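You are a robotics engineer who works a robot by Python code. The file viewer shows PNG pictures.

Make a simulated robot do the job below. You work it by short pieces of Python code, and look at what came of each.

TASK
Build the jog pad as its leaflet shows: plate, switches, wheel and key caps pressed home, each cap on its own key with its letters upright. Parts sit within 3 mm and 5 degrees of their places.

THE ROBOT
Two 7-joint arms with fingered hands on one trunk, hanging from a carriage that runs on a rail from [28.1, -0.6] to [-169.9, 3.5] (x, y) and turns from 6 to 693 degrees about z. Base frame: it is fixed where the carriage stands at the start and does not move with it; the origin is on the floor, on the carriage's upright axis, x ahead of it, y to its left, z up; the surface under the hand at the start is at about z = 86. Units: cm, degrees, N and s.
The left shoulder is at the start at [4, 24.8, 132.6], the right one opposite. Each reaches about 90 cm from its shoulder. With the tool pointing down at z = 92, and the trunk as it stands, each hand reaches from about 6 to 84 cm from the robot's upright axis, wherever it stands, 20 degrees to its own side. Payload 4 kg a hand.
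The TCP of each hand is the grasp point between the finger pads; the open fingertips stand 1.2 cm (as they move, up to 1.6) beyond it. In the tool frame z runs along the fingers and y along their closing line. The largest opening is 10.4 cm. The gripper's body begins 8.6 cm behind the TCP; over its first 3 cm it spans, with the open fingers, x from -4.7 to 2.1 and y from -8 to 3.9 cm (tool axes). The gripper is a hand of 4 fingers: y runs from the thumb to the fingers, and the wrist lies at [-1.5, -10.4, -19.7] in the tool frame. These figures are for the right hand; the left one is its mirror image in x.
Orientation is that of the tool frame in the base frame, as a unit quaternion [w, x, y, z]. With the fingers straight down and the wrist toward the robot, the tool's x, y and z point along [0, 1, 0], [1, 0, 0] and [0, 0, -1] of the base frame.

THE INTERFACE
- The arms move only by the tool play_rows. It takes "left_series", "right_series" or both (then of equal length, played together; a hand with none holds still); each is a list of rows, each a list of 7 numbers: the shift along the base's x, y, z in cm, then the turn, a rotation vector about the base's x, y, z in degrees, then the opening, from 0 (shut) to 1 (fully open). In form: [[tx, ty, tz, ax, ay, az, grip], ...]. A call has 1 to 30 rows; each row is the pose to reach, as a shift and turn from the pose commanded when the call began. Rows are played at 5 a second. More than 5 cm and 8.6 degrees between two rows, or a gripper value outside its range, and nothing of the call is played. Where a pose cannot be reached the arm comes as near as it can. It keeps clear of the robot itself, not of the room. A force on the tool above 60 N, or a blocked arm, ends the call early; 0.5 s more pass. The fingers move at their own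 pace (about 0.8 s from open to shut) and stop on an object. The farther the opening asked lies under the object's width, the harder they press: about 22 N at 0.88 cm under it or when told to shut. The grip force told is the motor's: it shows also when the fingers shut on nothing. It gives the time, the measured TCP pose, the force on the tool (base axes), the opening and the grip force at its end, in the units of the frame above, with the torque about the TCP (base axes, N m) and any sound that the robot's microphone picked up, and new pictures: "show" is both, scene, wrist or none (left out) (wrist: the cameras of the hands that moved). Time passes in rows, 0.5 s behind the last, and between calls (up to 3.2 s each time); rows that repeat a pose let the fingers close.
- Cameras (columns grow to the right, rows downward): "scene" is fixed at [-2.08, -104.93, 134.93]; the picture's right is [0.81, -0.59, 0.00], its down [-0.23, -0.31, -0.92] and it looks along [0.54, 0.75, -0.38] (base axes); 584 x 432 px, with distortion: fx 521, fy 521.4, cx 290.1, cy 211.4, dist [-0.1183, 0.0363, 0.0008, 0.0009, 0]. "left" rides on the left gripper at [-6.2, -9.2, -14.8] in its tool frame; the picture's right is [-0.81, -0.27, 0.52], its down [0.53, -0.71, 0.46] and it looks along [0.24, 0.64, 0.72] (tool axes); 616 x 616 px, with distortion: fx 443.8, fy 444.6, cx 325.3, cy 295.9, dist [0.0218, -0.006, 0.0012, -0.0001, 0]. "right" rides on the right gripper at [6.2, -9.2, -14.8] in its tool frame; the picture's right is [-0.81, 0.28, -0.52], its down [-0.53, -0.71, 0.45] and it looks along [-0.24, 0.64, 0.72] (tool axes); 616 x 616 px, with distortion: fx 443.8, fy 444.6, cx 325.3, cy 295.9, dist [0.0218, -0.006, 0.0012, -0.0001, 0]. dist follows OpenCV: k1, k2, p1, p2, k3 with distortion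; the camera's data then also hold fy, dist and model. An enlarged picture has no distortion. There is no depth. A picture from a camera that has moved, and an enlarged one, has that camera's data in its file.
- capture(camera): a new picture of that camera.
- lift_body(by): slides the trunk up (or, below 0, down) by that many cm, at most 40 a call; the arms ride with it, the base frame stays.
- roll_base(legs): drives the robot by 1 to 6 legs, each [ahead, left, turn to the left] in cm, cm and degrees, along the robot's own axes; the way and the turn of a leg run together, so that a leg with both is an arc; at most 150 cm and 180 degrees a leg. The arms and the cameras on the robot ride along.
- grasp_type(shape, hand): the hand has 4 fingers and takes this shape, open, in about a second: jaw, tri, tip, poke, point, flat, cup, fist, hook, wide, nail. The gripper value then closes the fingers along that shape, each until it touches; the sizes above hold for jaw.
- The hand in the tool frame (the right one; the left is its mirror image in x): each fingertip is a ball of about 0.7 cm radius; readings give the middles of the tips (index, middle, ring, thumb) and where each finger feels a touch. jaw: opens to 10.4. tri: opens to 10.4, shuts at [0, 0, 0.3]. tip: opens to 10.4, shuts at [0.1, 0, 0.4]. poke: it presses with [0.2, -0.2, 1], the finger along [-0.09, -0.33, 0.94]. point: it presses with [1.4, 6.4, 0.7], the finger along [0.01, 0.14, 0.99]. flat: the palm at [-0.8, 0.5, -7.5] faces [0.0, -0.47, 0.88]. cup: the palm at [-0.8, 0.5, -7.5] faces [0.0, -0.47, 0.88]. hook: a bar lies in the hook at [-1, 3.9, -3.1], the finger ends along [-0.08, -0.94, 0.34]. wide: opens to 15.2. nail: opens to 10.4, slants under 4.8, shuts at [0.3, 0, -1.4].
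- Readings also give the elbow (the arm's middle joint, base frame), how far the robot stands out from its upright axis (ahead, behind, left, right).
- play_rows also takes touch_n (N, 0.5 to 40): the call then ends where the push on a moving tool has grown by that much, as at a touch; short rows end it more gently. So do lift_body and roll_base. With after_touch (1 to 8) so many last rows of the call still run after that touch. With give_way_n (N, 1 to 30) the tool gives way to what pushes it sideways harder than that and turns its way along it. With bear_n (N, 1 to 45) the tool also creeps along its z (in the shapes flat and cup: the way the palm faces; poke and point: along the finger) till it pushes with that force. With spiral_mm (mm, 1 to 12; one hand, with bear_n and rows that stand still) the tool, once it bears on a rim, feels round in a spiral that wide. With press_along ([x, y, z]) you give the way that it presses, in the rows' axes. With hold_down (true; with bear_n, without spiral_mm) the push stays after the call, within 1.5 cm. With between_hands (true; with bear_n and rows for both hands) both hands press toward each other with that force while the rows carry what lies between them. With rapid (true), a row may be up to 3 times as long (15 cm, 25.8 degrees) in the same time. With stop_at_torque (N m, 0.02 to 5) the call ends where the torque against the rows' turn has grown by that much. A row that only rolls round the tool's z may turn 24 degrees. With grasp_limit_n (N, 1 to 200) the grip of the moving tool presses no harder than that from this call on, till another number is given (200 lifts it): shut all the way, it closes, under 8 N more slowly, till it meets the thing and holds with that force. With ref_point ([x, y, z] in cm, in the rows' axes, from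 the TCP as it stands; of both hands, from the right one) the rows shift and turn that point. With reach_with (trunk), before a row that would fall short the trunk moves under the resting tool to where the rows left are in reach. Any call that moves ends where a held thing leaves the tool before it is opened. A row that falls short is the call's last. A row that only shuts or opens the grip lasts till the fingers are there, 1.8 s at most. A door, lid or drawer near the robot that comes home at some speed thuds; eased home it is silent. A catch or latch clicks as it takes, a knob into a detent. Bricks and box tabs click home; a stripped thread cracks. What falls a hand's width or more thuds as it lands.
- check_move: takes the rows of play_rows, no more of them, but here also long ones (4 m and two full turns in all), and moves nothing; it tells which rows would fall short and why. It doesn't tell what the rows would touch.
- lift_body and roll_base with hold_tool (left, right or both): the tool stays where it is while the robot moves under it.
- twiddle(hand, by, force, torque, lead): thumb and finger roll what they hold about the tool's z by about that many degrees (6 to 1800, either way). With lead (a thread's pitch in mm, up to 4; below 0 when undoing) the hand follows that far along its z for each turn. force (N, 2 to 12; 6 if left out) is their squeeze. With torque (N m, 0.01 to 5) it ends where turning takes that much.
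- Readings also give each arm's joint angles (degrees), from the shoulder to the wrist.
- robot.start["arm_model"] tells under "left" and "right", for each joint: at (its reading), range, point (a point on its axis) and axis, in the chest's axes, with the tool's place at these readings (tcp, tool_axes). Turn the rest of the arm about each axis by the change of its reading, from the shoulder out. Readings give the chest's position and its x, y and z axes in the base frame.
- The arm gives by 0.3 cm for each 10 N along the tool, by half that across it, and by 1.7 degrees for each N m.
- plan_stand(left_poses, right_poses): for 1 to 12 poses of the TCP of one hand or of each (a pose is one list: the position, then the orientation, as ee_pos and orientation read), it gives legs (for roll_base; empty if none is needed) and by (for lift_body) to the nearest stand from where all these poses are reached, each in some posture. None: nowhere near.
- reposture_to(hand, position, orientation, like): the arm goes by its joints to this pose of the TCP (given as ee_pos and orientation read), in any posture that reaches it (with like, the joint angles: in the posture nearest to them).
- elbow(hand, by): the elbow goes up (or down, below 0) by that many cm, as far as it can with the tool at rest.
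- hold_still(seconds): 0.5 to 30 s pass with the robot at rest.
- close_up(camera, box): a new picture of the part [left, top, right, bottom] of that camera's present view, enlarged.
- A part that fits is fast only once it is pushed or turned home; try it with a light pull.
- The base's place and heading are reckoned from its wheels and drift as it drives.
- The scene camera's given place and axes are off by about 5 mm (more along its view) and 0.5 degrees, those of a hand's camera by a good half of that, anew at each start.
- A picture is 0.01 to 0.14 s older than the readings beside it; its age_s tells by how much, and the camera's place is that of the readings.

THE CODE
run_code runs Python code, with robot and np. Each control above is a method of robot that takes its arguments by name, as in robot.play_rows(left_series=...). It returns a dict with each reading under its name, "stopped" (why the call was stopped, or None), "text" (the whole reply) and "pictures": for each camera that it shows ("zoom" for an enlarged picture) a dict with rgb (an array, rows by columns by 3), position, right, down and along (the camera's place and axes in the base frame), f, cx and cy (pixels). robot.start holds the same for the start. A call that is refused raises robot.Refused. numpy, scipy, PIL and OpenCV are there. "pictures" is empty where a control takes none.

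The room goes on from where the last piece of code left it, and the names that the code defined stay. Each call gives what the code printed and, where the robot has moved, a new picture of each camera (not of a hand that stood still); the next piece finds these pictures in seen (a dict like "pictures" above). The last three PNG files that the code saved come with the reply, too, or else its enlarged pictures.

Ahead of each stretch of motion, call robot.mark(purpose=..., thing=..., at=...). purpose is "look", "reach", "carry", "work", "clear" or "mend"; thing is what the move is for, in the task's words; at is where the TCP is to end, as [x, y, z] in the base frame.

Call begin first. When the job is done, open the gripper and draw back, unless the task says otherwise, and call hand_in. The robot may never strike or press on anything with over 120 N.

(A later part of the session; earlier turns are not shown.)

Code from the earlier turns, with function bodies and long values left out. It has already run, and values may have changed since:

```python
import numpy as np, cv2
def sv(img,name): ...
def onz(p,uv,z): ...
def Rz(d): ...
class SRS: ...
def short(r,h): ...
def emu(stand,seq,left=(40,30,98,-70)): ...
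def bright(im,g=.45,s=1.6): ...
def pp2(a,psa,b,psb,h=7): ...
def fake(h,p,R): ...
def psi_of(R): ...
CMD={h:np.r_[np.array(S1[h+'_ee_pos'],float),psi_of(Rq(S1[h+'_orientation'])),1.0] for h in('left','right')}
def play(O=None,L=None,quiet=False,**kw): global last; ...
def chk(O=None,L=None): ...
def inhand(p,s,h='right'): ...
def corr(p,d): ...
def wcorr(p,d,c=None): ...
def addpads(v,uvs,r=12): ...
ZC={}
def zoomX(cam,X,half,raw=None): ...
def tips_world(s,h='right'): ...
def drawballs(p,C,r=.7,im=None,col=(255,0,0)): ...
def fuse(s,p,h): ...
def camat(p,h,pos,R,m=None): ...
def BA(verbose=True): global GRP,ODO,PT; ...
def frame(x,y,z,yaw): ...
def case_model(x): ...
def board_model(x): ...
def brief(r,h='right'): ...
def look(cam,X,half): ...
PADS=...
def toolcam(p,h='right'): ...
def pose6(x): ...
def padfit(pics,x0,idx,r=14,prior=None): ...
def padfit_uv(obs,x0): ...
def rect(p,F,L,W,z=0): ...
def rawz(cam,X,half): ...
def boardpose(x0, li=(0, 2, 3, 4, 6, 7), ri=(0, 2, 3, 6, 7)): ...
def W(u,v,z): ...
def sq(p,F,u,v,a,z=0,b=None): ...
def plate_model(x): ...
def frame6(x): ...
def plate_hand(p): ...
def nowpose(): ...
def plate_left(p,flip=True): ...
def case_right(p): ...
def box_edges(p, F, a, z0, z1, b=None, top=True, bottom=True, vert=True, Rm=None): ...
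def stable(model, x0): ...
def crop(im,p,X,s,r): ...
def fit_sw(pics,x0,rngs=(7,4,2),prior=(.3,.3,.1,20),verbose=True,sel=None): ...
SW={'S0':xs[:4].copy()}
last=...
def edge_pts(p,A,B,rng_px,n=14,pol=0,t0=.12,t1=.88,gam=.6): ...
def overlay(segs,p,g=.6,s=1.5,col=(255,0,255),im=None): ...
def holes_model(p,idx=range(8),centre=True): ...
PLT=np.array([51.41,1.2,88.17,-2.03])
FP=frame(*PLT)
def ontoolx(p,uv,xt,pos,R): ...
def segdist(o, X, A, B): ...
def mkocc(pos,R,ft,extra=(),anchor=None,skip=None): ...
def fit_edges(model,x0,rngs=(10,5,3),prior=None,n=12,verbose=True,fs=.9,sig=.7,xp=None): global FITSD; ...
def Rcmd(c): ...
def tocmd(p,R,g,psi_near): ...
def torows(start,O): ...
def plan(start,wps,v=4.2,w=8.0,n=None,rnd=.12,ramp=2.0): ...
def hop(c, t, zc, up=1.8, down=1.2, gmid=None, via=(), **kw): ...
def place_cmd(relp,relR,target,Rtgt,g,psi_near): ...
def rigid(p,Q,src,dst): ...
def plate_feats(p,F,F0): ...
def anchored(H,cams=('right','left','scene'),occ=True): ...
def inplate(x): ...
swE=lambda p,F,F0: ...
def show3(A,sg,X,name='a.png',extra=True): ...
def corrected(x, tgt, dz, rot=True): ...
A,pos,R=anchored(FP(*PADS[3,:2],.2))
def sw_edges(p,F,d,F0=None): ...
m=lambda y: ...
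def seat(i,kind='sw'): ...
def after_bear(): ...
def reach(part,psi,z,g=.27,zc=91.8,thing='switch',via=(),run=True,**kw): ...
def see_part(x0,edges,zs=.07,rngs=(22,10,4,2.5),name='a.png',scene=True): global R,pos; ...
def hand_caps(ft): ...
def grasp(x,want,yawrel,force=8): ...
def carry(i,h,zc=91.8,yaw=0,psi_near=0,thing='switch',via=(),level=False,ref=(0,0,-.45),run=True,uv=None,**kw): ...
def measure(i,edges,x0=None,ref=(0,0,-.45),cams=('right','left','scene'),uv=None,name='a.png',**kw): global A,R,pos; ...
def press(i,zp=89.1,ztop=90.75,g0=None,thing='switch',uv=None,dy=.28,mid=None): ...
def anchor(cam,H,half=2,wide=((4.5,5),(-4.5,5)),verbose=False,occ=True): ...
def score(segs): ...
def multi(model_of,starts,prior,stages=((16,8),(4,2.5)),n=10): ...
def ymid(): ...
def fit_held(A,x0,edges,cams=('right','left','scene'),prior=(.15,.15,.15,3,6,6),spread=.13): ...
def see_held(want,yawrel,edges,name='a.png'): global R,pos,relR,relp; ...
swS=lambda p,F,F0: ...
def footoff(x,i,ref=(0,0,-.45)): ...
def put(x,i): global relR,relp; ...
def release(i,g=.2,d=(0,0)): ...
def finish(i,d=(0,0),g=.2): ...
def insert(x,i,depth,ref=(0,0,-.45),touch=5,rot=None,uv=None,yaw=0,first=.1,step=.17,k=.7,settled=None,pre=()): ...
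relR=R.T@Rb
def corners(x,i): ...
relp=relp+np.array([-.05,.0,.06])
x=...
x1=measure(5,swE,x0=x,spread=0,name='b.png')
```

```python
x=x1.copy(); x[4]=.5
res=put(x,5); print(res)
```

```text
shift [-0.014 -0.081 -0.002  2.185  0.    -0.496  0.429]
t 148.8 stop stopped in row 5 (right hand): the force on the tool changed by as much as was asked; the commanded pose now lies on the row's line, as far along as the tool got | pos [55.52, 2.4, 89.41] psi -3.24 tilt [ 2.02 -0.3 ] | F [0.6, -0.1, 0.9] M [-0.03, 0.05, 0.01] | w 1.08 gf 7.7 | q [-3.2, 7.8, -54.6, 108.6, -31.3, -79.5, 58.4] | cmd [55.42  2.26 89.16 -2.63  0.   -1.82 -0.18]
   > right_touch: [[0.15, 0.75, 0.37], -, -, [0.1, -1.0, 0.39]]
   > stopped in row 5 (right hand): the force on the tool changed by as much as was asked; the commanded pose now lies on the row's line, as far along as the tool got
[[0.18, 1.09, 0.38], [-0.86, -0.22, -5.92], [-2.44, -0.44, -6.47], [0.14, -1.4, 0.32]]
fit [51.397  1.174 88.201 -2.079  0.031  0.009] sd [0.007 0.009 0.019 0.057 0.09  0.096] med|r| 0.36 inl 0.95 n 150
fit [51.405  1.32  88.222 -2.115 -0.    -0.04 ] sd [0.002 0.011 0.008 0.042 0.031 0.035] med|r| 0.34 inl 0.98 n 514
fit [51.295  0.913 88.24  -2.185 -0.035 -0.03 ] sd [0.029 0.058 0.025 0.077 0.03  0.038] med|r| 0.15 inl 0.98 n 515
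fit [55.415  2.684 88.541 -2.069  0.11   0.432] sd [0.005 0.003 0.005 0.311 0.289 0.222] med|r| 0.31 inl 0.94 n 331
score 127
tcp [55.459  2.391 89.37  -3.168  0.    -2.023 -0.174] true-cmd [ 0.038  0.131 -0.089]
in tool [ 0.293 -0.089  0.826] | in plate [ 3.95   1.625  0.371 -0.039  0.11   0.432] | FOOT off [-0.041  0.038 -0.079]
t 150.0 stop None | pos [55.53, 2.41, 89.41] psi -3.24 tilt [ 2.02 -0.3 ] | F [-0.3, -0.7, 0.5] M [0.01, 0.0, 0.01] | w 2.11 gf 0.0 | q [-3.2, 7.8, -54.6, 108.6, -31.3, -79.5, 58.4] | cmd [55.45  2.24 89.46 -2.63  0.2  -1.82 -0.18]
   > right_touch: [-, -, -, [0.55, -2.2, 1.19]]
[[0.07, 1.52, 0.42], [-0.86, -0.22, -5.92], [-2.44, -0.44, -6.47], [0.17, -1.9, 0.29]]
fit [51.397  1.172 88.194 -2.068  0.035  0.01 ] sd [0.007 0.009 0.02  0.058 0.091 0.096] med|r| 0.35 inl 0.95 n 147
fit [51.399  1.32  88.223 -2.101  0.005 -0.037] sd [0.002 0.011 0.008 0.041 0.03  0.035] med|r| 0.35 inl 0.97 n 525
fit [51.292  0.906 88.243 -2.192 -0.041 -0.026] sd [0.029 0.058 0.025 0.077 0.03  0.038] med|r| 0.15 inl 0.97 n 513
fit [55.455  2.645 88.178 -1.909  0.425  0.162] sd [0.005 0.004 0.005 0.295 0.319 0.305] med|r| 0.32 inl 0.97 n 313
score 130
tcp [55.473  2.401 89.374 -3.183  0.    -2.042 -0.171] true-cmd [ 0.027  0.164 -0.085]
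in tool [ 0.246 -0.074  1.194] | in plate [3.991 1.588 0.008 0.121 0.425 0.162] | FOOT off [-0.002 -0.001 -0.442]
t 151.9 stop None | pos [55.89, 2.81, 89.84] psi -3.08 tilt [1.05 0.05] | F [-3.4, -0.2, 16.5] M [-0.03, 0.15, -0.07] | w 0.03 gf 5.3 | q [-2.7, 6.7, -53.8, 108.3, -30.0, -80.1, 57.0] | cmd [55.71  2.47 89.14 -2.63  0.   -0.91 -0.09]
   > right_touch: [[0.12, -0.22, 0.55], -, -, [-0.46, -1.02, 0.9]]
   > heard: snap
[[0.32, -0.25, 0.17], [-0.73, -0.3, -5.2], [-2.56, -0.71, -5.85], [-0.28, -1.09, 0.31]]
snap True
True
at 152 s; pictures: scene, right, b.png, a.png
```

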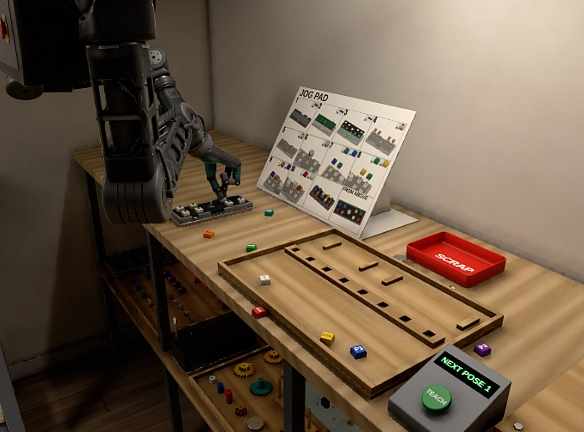

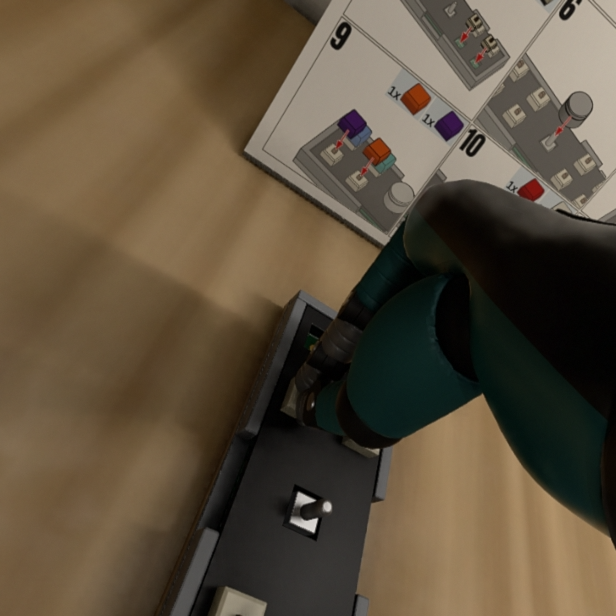

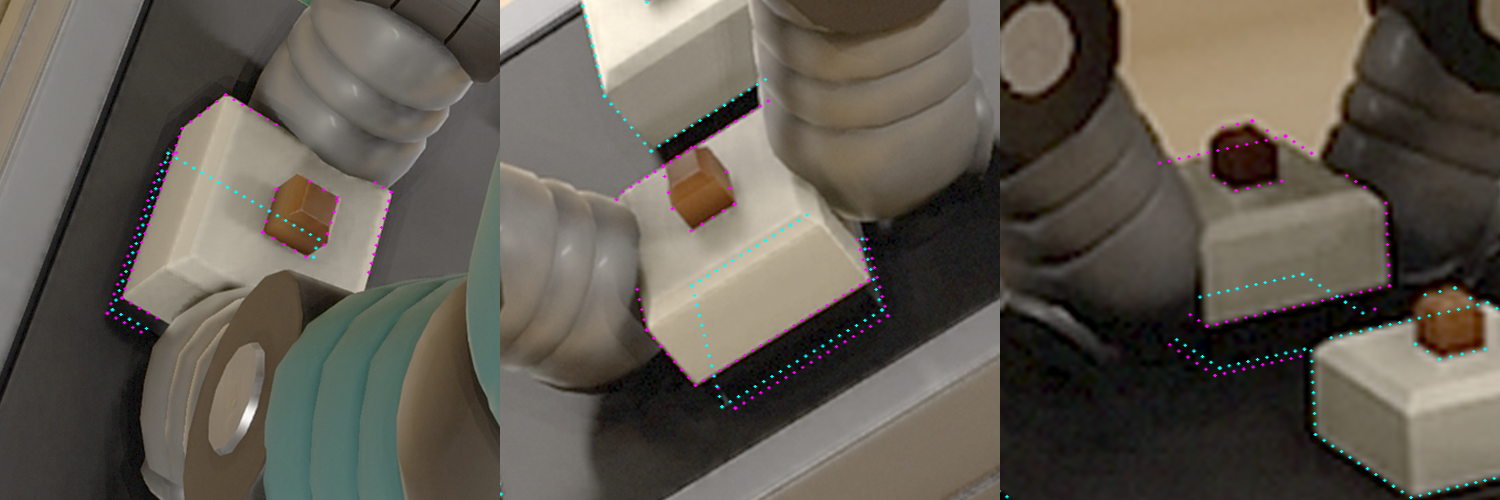

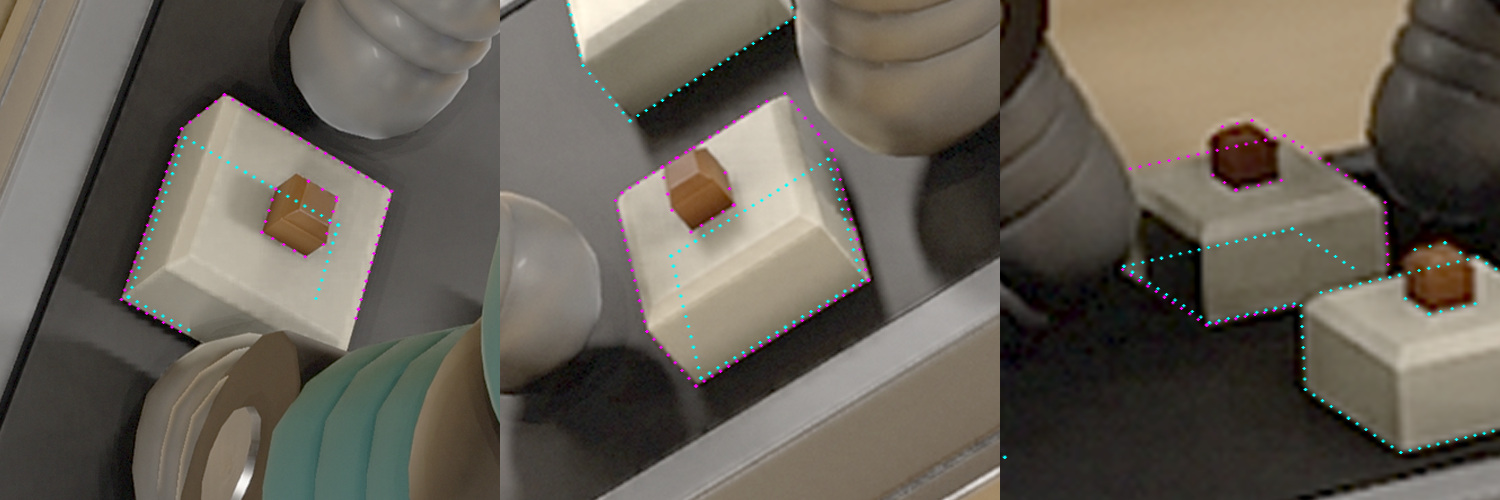

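```python
p=SW['S8']
ok=reach([p[0]+.1,p[1]],-93.5,89.7,zc=91.8)
if ok:
    x=see_part([p[0],p[1],86.61,p[3]],swS)
    ZC['W_r12']=look('right',np.array([68.7,-43.8,87]),3); ZC['P3_r12']=look('right',np.array([58,-70,86.8]),2.5)
    sv(np.hstack([bright(ZC[k]['rgb'],.6,1) for k in('W_r12','P3_r12')]),'b.png')
```

```text
t 156.2 stop None | pos [67.93, -57.04, 89.54] psi -93.90 tilt [-0.12 -0.23] | F [-0.7, 0.2, 0.2] M [0.0, -0.01, -0.02] | w 2.91 gf 0.1 | q [10.5, 26.2, 4.7, 80.0, -12.2, -89.9, 83.9] | cmd [ 67.91 -57.22  89.7  -93.5    0.27   0.     0.  ]
[[-0.04, 2.1, 0.39], [-0.75, -0.32, -4.7], [-2.45, -0.74, -5.6], [0.01, -2.17, 0.33]]
fit [ 67.864 -57.221  86.611  -4.58 ] sd [0.013 0.019 0.034 0.344] med|r| 0.10 inl 0.98 n 97
in tool [-0.087  0.159  2.94 ] yaw rel 89.20535214498113 tcp [ 67.965 -57.063  89.551] cmd [ 67.914 -57.217  89.7   -93.5  ]
at 156 s; pictures: scene, right, a.png, b.png
```

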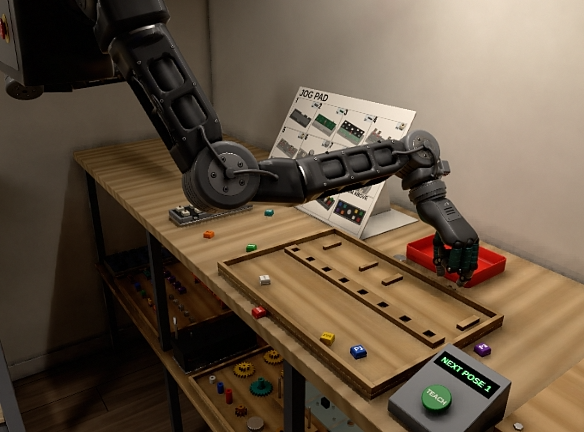

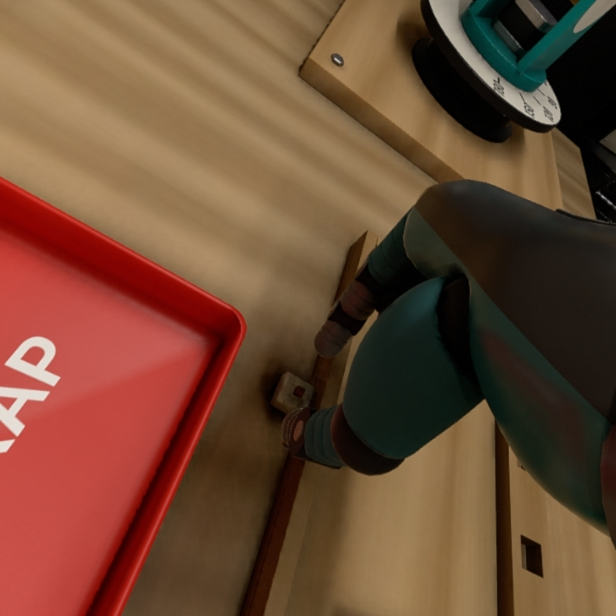

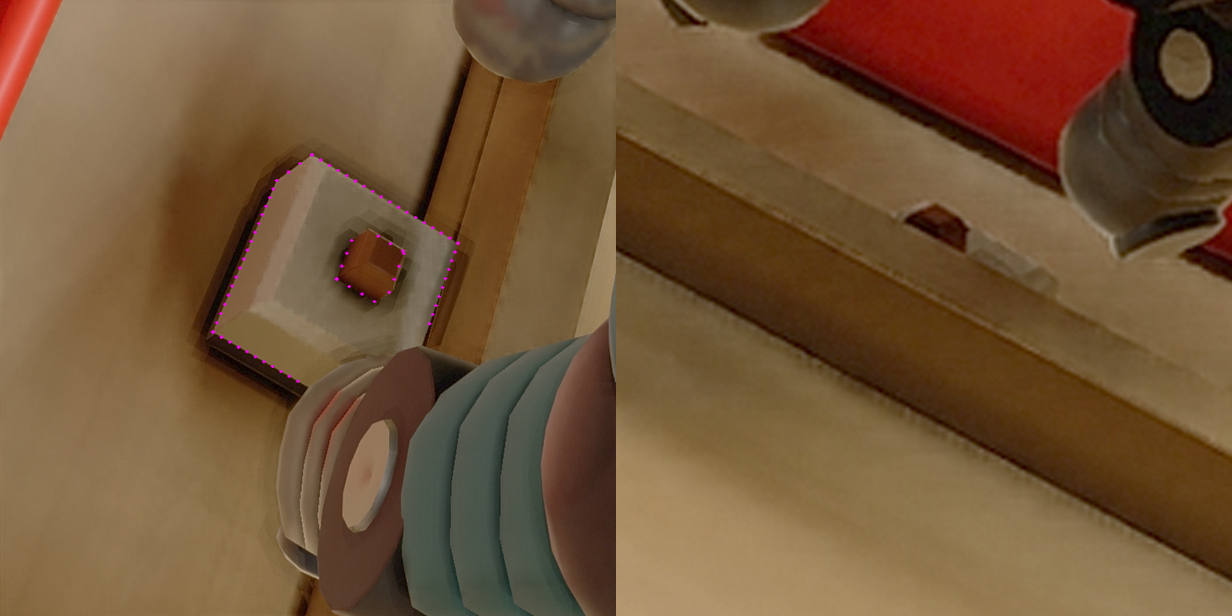

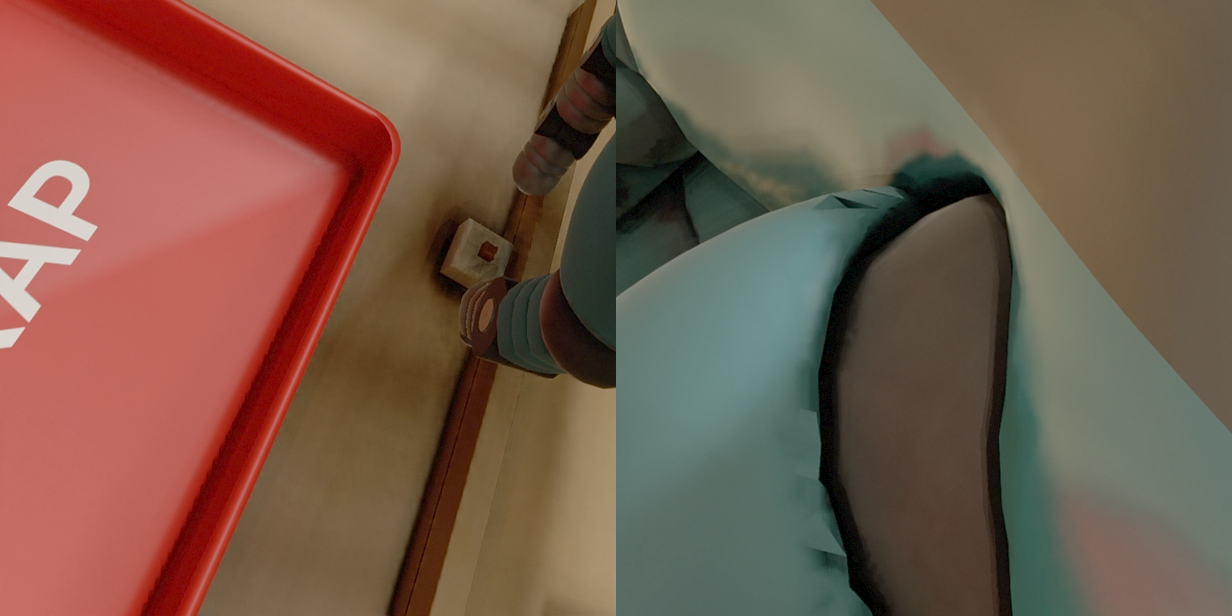

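```python
a=look('right',np.array([67.87,-57.12,86.91]),2)
for uv,z in (((467,65),86.15),((425,218),86.15),((558,85),88.15),((483,355),88.15),((503,80),87.05),((305,600),86.15)):
    print(uv,z,onz(a,uv,z))
w=ZC['W_r12']
for uv,z in (((391,610),86.15),((445,430),86.15),((570,10),86.15),((428,610),88.15),((495,375),88.15)):
    print(uv,z,onz(w,uv,z))
```

```text
(467, 65) 86.15 [ 66.918 -60.358  86.15 ]
(425, 218) 86.15 [ 66.914 -58.648  86.15 ]
(558, 85) 88.15 [ 66.867 -59.299  88.15 ]
(483, 355) 88.15 [ 66.94  -56.624  88.15 ]
(503, 80) 87.05 [ 66.906 -59.803  87.05 ]
(305, 600) 86.15 [ 67.037 -54.941  86.15 ]
(391, 610) 86.15 [ 67.138 -49.013  86.15 ]
(445, 430) 86.15 [ 67.061 -52.902  86.15 ]
(570, 10) 86.15 [ 66.783 -69.041  86.15 ]
(428, 610) 88.15 [ 67.177 -49.091  88.15 ]
(495, 375) 88.15 [ 67.006 -53.982  88.15 ]
at 156 s; pictures: 1182_zoom.png
```

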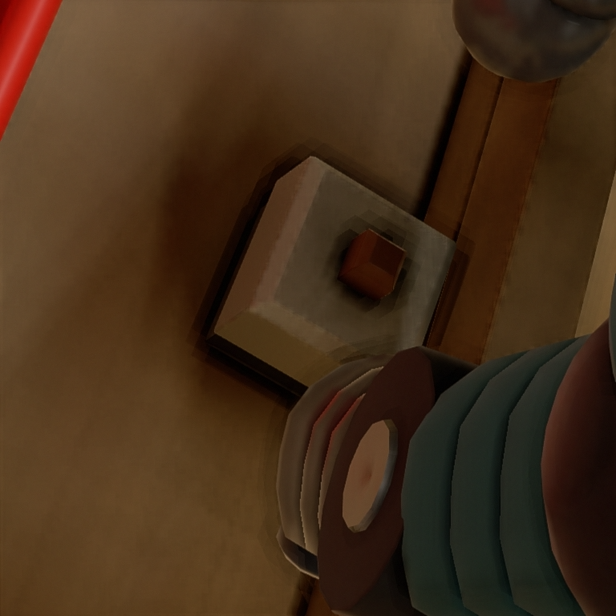

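```python
want=np.array([-.1,-.05,.84])
c=CMD['right'].copy(); t=c.copy(); t[3]+=-.5; t[:3]+=x[:3]-Rz(-.5)@R@want-pos
print(t)
O=plan(c,[np.r_[t[:2],c[2]-.5,t[3:]],t],n=5)
robot.mark(purpose='reach',thing='switch',at=[float(v) for v in t[:3]])
play(O,touch_n=4); print(last['right_fingertips'])
x=see_part(x,swS)
```

```text
[ 67.91 -57.43  87.6  -94.     0.27   0.     0.  ]
t 157.7 stop None | pos [68.07, -57.3, 87.36] psi -94.24 tilt [-0.01 -0.23] | F [0.5, 0.4, -0.4] M [-0.01, 0.0, 0.01] | w 2.91 gf 0.1 | q [11.2, 25.5, 4.3, 76.0, -13.0, -86.9, 85.3] | cmd [ 67.91 -57.43  87.6  -94.     0.27   0.     0.  ]
[[-0.04, 2.1, 0.39], [-0.75, -0.32, -4.7], [-2.45, -0.74, -5.6], [0.01, -2.17, 0.33]]
fit [ 68.012 -57.163  86.613  -4.491] sd [0.014 0.019 0.032 0.325] med|r| 0.15 inl 0.96 n 101
in tool [-0.129 -0.139  0.799] yaw rel 89.69022985635411 tcp [ 68.131 -57.31   87.412] cmd [ 67.91 -57.43  87.6  -94.  ]
at 158 s; pictures: scene, right, a.png
```

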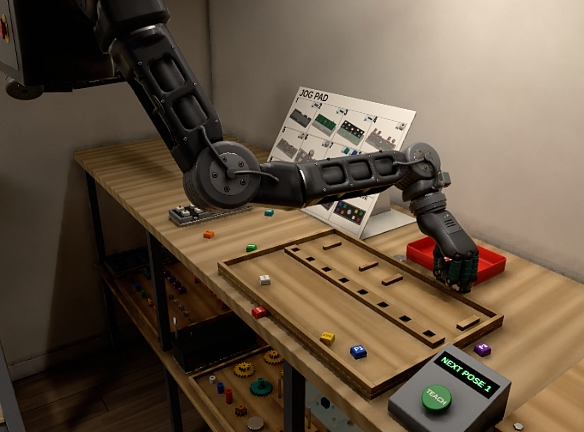

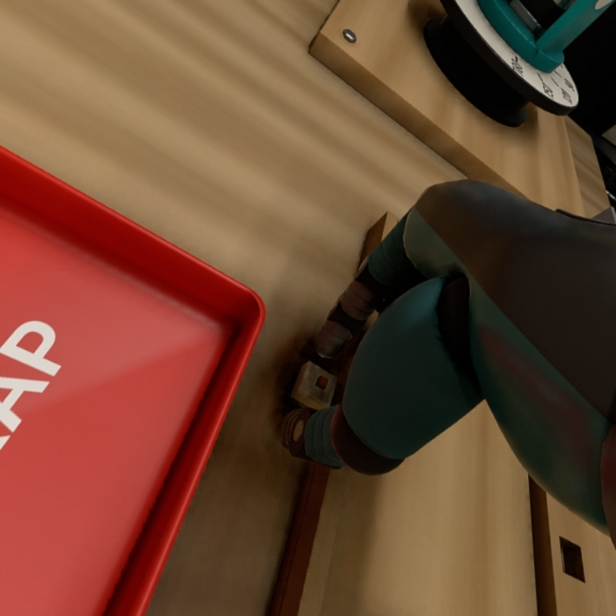

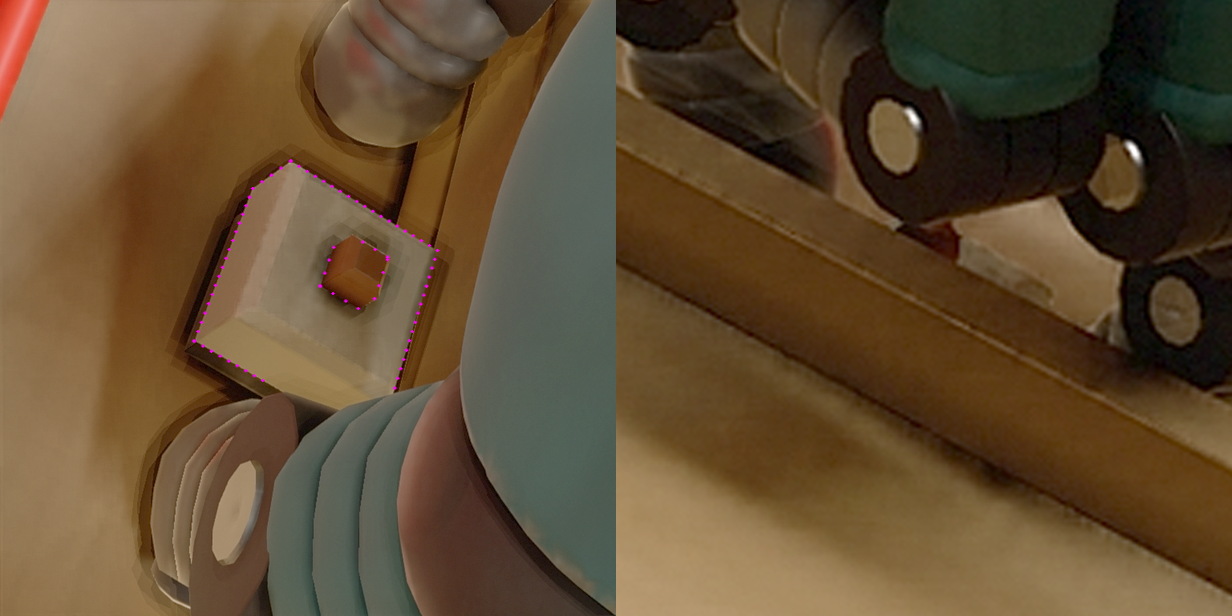

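```python
grasp(x,[-.08,-.1,.8],0)
x=see_held([-.08,-.05,.8],0,swS)
```

```text
correction [-0.046  0.042  0.    -0.31 ]
t 159.4 stop None | pos [67.97, -57.11, 87.38] psi -94.70 tilt [-0.12 -0.11] | F [-1.0, 0.5, 0.2] M [0.0, -0.03, -0.02] | w 1.52 gf 8.3 | q [11.2, 25.4, 4.4, 76.0, -13.1, -87.2, 85.7] | cmd [ 67.86 -57.39  87.6  -94.31   0.     0.     0.  ]
   > right_touch: [[0.08, 0.81, 0.25], -, -, [0.02, -0.72, 0.17]]
[[0.15, 1.19, 0.31], [-0.78, -0.25, -5.13], [-2.47, -0.63, -5.96], [-0.02, -1.4, 0.15]]
fit [ 68.002 -57.216  86.695 -92.93    1.449   0.833] sd [0.019 0.03  0.045 0.401 0.482 0.407] med|r| 0.24 inl 0.98 n 82
score 41
held in tool [ 0.006 -0.011  0.721] yaw rel 1.7955296884083225 tilt [1.449 0.833]
at 159 s; pictures: scene, right, a.png
```

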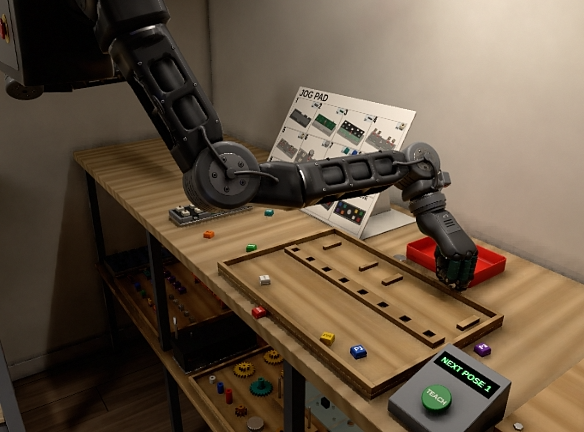

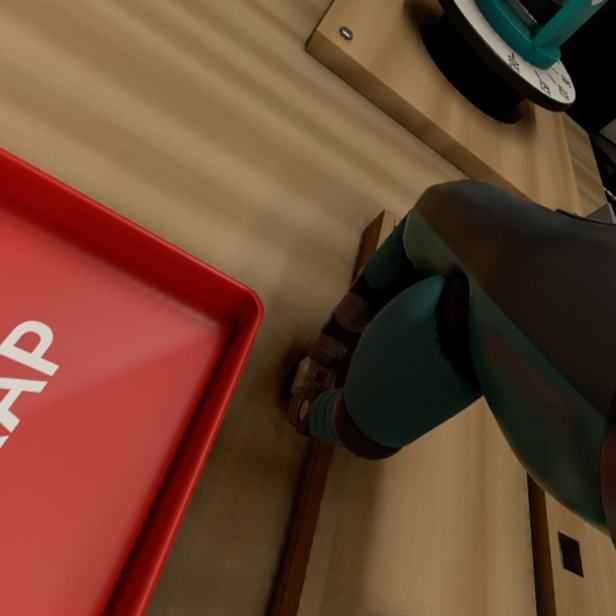

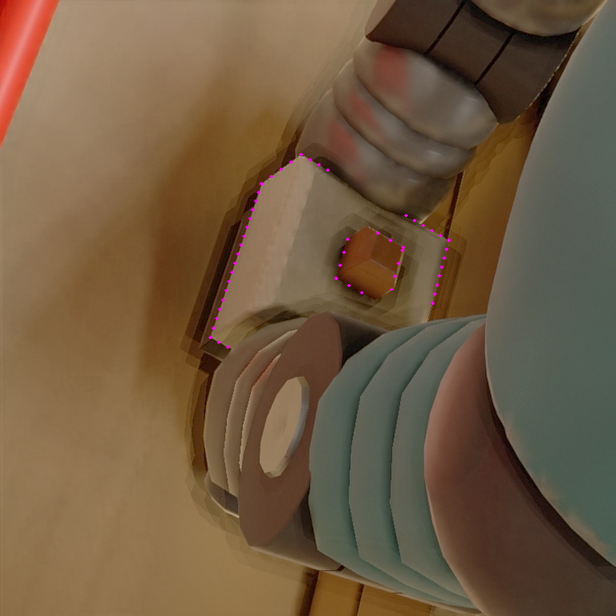

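```python
c=CMD['right'].copy(); t=c.copy(); t[2]+=2.4; t[0]+=.15
robot.mark(purpose='carry',thing='switch',at=[58.85,2.4,89.2])
play(plan(c,[t],n=4)); print(last['right_fingertips'])
x=see_held([-.02,-.05,.78],1.5,swE)
s_=look('scene',x[:3]+[0,0,.3],2); sv(bright(s_['rgb'],.6,1.5),'b.png')
```

```text
t 160.6 stop None | pos [68.15, -57.24, 89.9] psi -94.70 tilt [-0.12 -0.11] | F [0.2, 0.1, 0.1] M [0.0, 0.02, -0.01] | w 1.51 gf 7.6 | q [11.1, 26.0, 5.2, 79.6, -12.7, -90.5, 84.0] | cmd [ 68.01 -57.39  90.   -94.31   0.     0.     0.  ]
   > right_touch: [[0.0, 0.84, 0.39], -, -, [0.03, -0.8, 0.18]]
[[0.15, 1.19, 0.31], [-0.82, -0.22, -5.88], [-2.53, -0.37, -6.64], [0.01, -1.27, 0.2]]
fit [ 68.076 -57.312  89.232 -93.462   1.305   0.415] sd [0.02  0.032 0.049 0.376 0.39  0.295] med|r| 0.24 inl 0.90 n 93
score 47
held in tool [-0.021  0.011  0.742] yaw rel 1.2029235999873151 tilt [1.305 0.415]
at 161 s; pictures: scene, right, a.png, b.png
```

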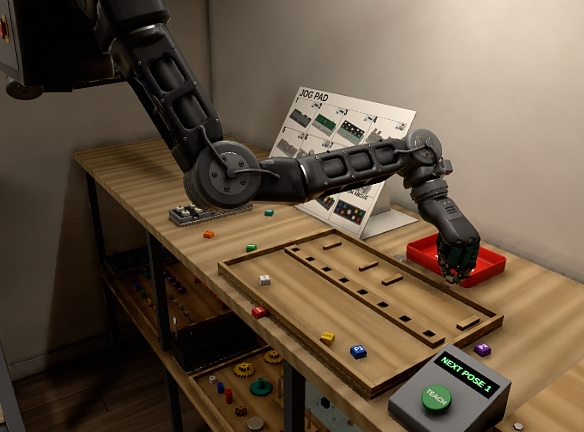

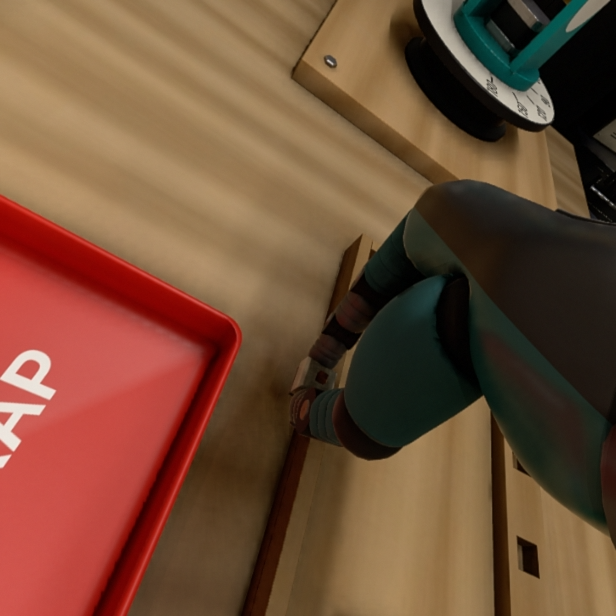

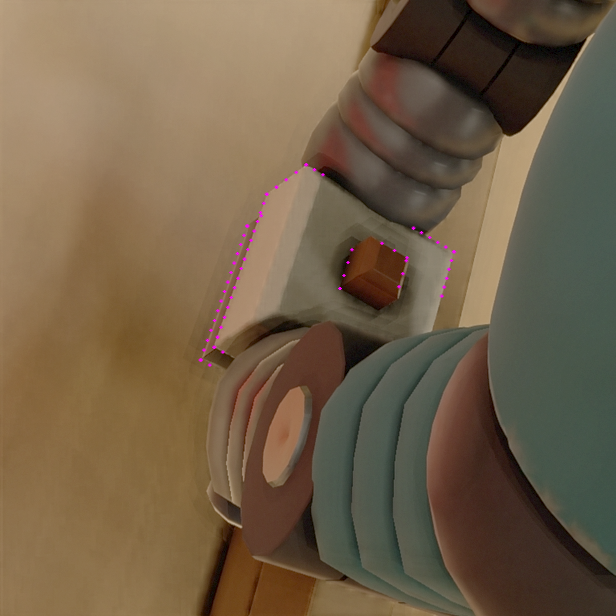

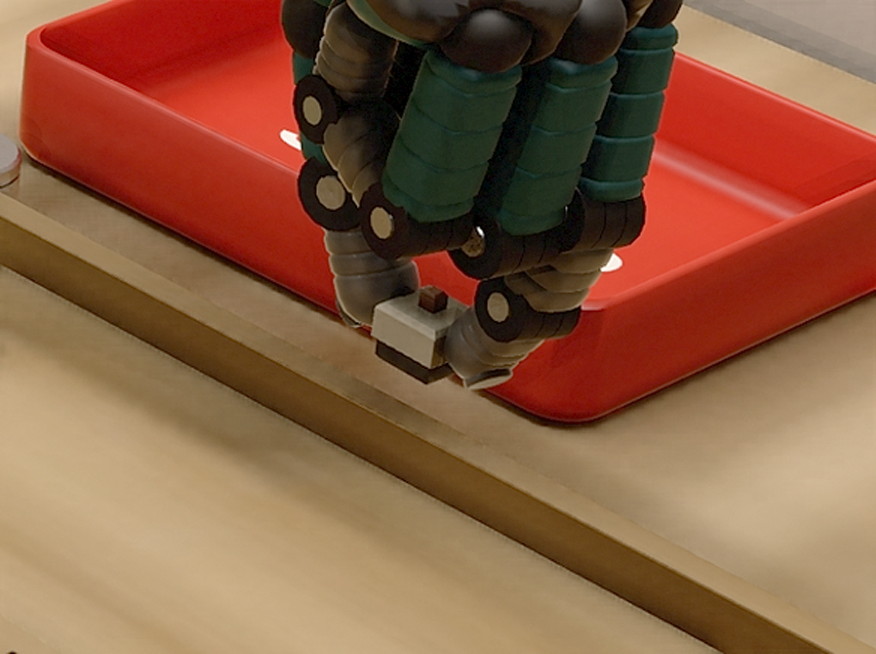

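```python
relp=relp+np.array([0,.0,.05])
if carry(4,.75,psi_near=0): x=measure(4,swE)
```

```text
t 164.5 stop None | pos [58.81, 2.51, 89.52] psi -3.48 tilt [ 1.36 -0.61] | F [0.7, -0.6, 0.2] M [0.01, 0.01, 0.0] | w 1.51 gf 8.1 | q [3.6, 7.7, -55.2, 104.6, -25.8, -80.9, 59.5] | cmd [58.7   2.45 89.68 -3.22  0.   -1.42 -0.49]
   > right_touch: [[0.09, 0.82, 0.22], -, -, [0.02, -0.77, 0.16]]
[[0.15, 1.19, 0.31], [-0.82, -0.22, -5.88], [-2.53, -0.37, -6.64], [0.01, -1.27, 0.2]]
fit [51.48   1.109 88.181 -2.072  0.003 -0.076] sd [0.007 0.009 0.018 0.076 0.095 0.09 ] med|r| 0.27 inl 0.99 n 371
fit [51.398  1.302 88.224 -2.096 -0.019 -0.045] sd [0.002 0.009 0.007 0.034 0.026 0.033] med|r| 0.24 inl 0.97 n 694
fit [51.334  0.982 88.211 -2.19  -0.035 -0.015] sd [0.032 0.062 0.027 0.082 0.032 0.038] med|r| 0.16 inl 0.97 n 432
fit [58.754  2.588 88.741 -2.058  0.117 -0.377] sd [0.005 0.003 0.005 0.316 0.292 0.235] med|r| 0.26 inl 0.88 n 331
score 119
tcp [58.714  2.604 89.488 -3.409  0.    -1.352 -0.407] true-cmd [ 0.012  0.157 -0.194]
in tool [-0.008  0.023  0.747] | in plate [ 7.29   1.647  0.571 -0.028  0.117 -0.377] | FOOT off [-0.091  0.054  0.121]
at 165 s; pictures: scene, right, a.png
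```

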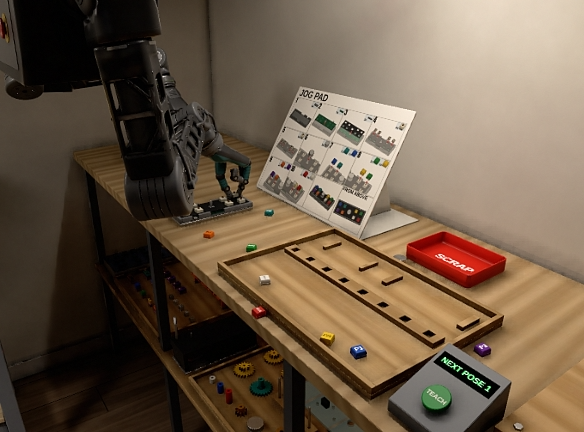

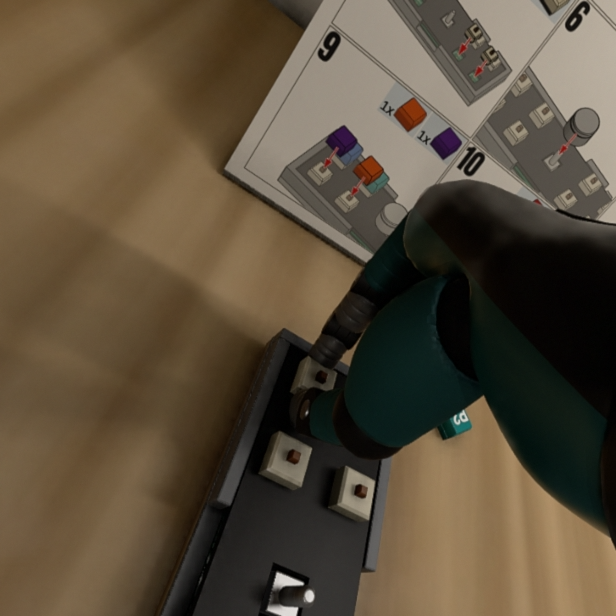

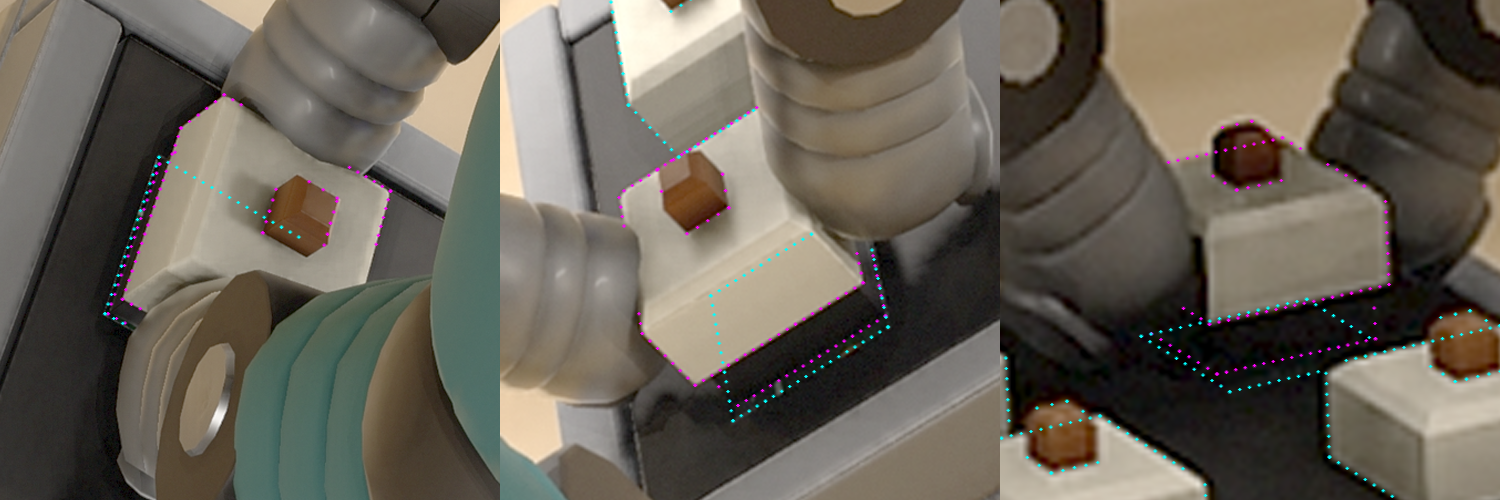

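```python
def put(x,i,k=.7,depth=.22):
    global relp,relR
    o,Rb=pose6(x); relp=R.T@(o-pos); relR=R.T@Rb
    insert(x,i,depth,first=.0,step=.15,touch=4,k=k)
    x=measure(i,swE,spread=0,name='b.png'); f=footoff(x,i); y=inplate(x)
    if f[2]<.0 and np.abs(f[:2]).max()<.06 and np.abs(y[4:]).max()<4: return finish(i,d=tuple(-.6*f[:2]) if np.abs(f[:2]).max()>.03 else (0,0))
    print('CHECK BY EYE'); return x
res=put(x,4,k=.1,depth=.17); print(res)
```

```text
shift [ 0.076 -0.059  0.     0.017  0.    -0.109  0.38 ]
t 165.4 stop None | pos [58.87, 2.43, 89.15] psi -3.65 tilt [ 1.78 -0.22] | F [-0.6, 0.8, 1.7] M [0.01, 0.02, -0.01] | w 1.51 gf 8.0 | q [3.5, 8.0, -55.0, 104.5, -25.8, -79.9, 59.9] | cmd [58.78  2.39 89.39 -3.21  0.   -1.53 -0.11]
   > right_touch: [[0.14, 0.81, 0.31], -, -, [0.06, -0.93, 0.4]]
[[0.15, 1.19, 0.31], [-0.82, -0.22, -5.88], [-2.53, -0.37, -6.64], [0.04, -1.28, 0.2]]
fit [51.413  1.11  88.136 -2.133  0.004 -0.067] sd [0.007 0.009 0.018 0.076 0.095 0.091] med|r| 0.28 inl 0.98 n 368
fit [51.399  1.312 88.217 -2.088 -0.01  -0.047] sd [0.002 0.009 0.007 0.035 0.026 0.033] med|r| 0.26 inl 0.98 n 694
fit [51.331  0.975 88.213 -2.187 -0.036 -0.019] sd [0.032 0.062 0.027 0.082 0.032 0.039] med|r| 0.15 inl 0.96 n 431
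fit [58.897  2.568 88.565 -3.888 -0.282  1.208] sd [0.005 0.004 0.005 0.328 0.281 0.28 ] med|r| 0.30 inl 0.94 n 319
score 115
tcp [58.861  2.53  89.294 -3.477  0.    -1.678  0.018] true-cmd [ 0.083  0.142 -0.096]
in tool [0.04  0.012 0.729] | in plate [ 7.433  1.633  0.395 -1.858 -0.282  1.208] | FOOT off [ 0.056  0.052 -0.055]
t 166.7 stop None | pos [58.84, 2.42, 89.14] psi -3.48 tilt [ 1.62 -0.21] | F [0.7, 0.3, 2.6] M [0.0, 0.0, -0.02] | w 2.04 gf 0.1 | q [3.5, 8.0, -55.0, 104.5, -25.8, -80.0, 59.9] | cmd [58.75  2.36 89.46 -3.21  0.2  -1.53 -0.11]
   > right_touch: [[0.33, 1.39, 0.99], -, -, [0.4, -1.79, 1.19]]
[[-0.07, 1.4, 0.33], [-0.82, -0.22, -5.88], [-2.53, -0.37, -6.64], [-0.01, -1.63, 0.21]]
fit [51.397  1.104 88.145 -2.067  0.012 -0.063] sd [0.007 0.009 0.018 0.077 0.095 0.091] med|r| 0.27 inl 0.99 n 354
fit [51.381  1.307 88.215 -2.075 -0.004 -0.045] sd [0.002 0.009 0.007 0.034 0.026 0.033] med|r| 0.24 inl 0.98 n 694
fit [51.338  0.986 88.208 -2.193 -0.03  -0.017] sd [0.032 0.062 0.027 0.082 0.032 0.039] med|r| 0.16 inl 0.96 n 433
fit [58.859  2.378 88.163 -5.788 -0.191 -6.976] sd [0.007 0.005 0.007 0.462 0.5   0.454] med|r| 0.35 inl 0.88 n 212
score 60
tcp [58.869  2.517 89.294 -3.461  0.    -1.585  0.003] true-cmd [ 0.124  0.16  -0.166]
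in tool [-0.139 -0.032  1.131] | in plate [ 7.403  1.442 -0.007 -3.758 -0.191 -6.976] | FOOT off [ 0.021 -0.203 -0.454]
NOT SEATED
False
at 167 s; pictures: scene, right, b.png, a.png
```

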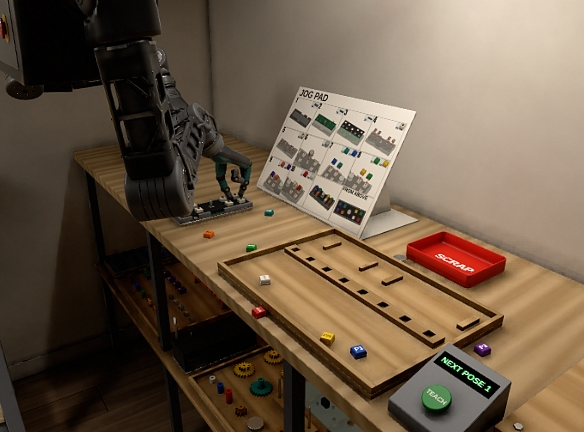

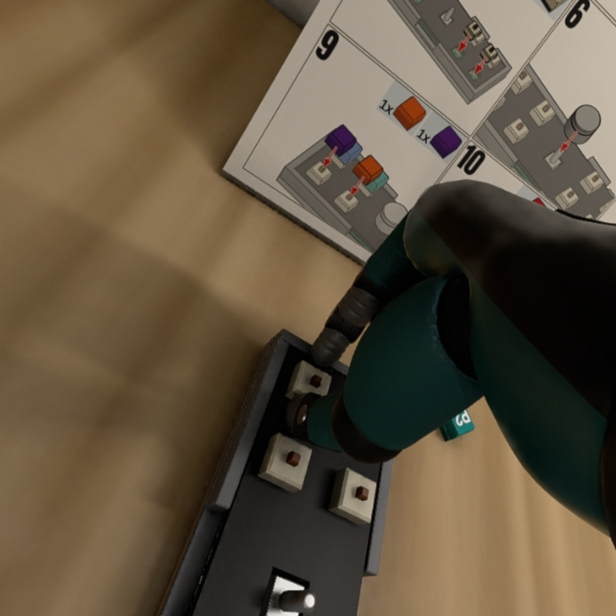

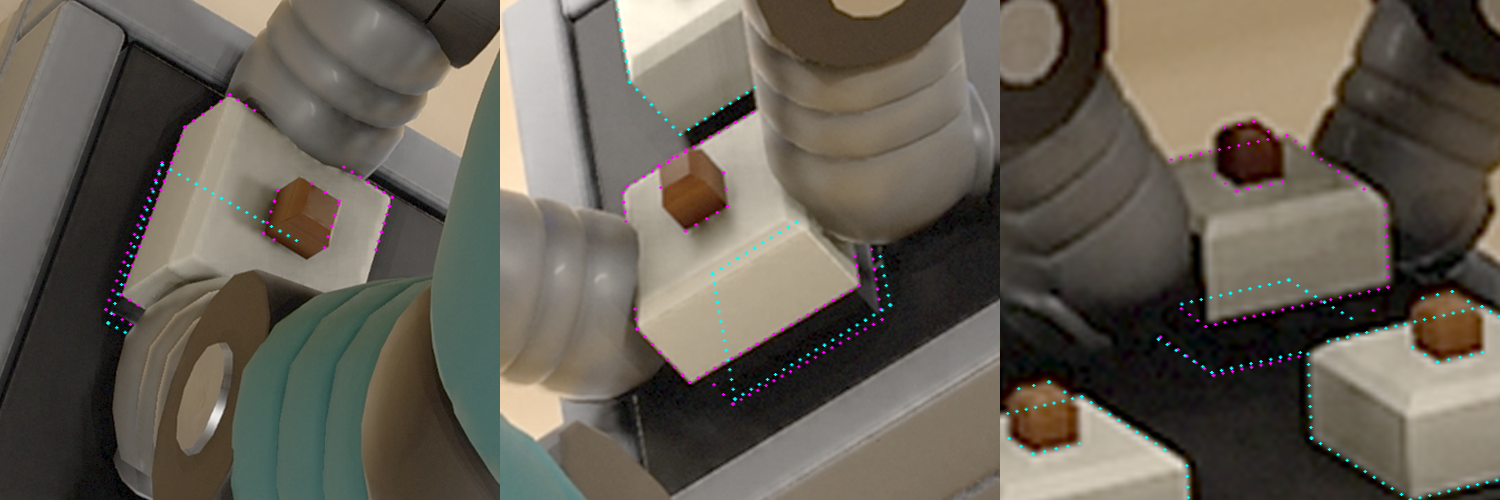

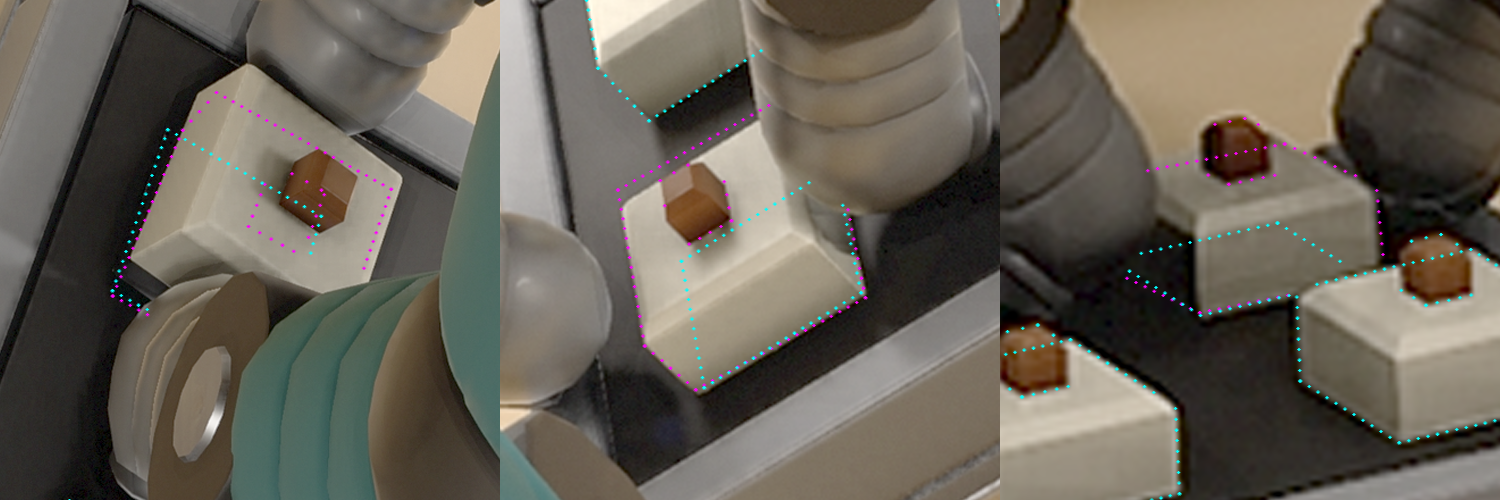

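```python
for h in (.15,.25,.35):
    xx,sg=fit_held(A,np.r_[FP(*PADS[4,:2],h),PLT[3],0,0],swS,spread=0); print(h,inplate(xx),footoff(xx,4))
    if h==.25: x=xx; show3(A,sg,x[:3]+[0,0,.2]); corners(x,4)
```

```text
fit [58.86   2.375 88.16  -5.846 -0.125 -6.869] sd [0.007 0.005 0.007 0.483 0.515 0.455] med|r| 0.39 inl 0.89 n 208
score 64
0.15 [ 7.403  1.438 -0.01  -3.816 -0.125 -6.869] [ 0.021 -0.206 -0.457]
fit [59.042  2.394 88.226  0.511  2.71   3.1  ] sd [0.009 0.007 0.009 0.524 0.556 0.523] med|r| 0.93 inl 0.69 n 182
score 52
0.25 [7.585 1.463 0.056 2.541 2.71  3.1  ] [ 0.183 -0.103 -0.392]
corners [[0.84, 0.61, -0.39], [0.89, -0.75, -0.46], [-0.53, 0.55, -0.32], [-0.47, -0.81, -0.4]]
fit [58.87   2.55  88.552 -5.728  1.044  5.185] sd [0.007 0.005 0.009 0.348 0.315 0.294] med|r| 0.37 inl 0.77 n 201
score 73
0.35 [ 7.408  1.613  0.382 -3.698  1.044  5.185] [ 0.022  0.064 -0.066]
at 167 s; pictures: a.png
```

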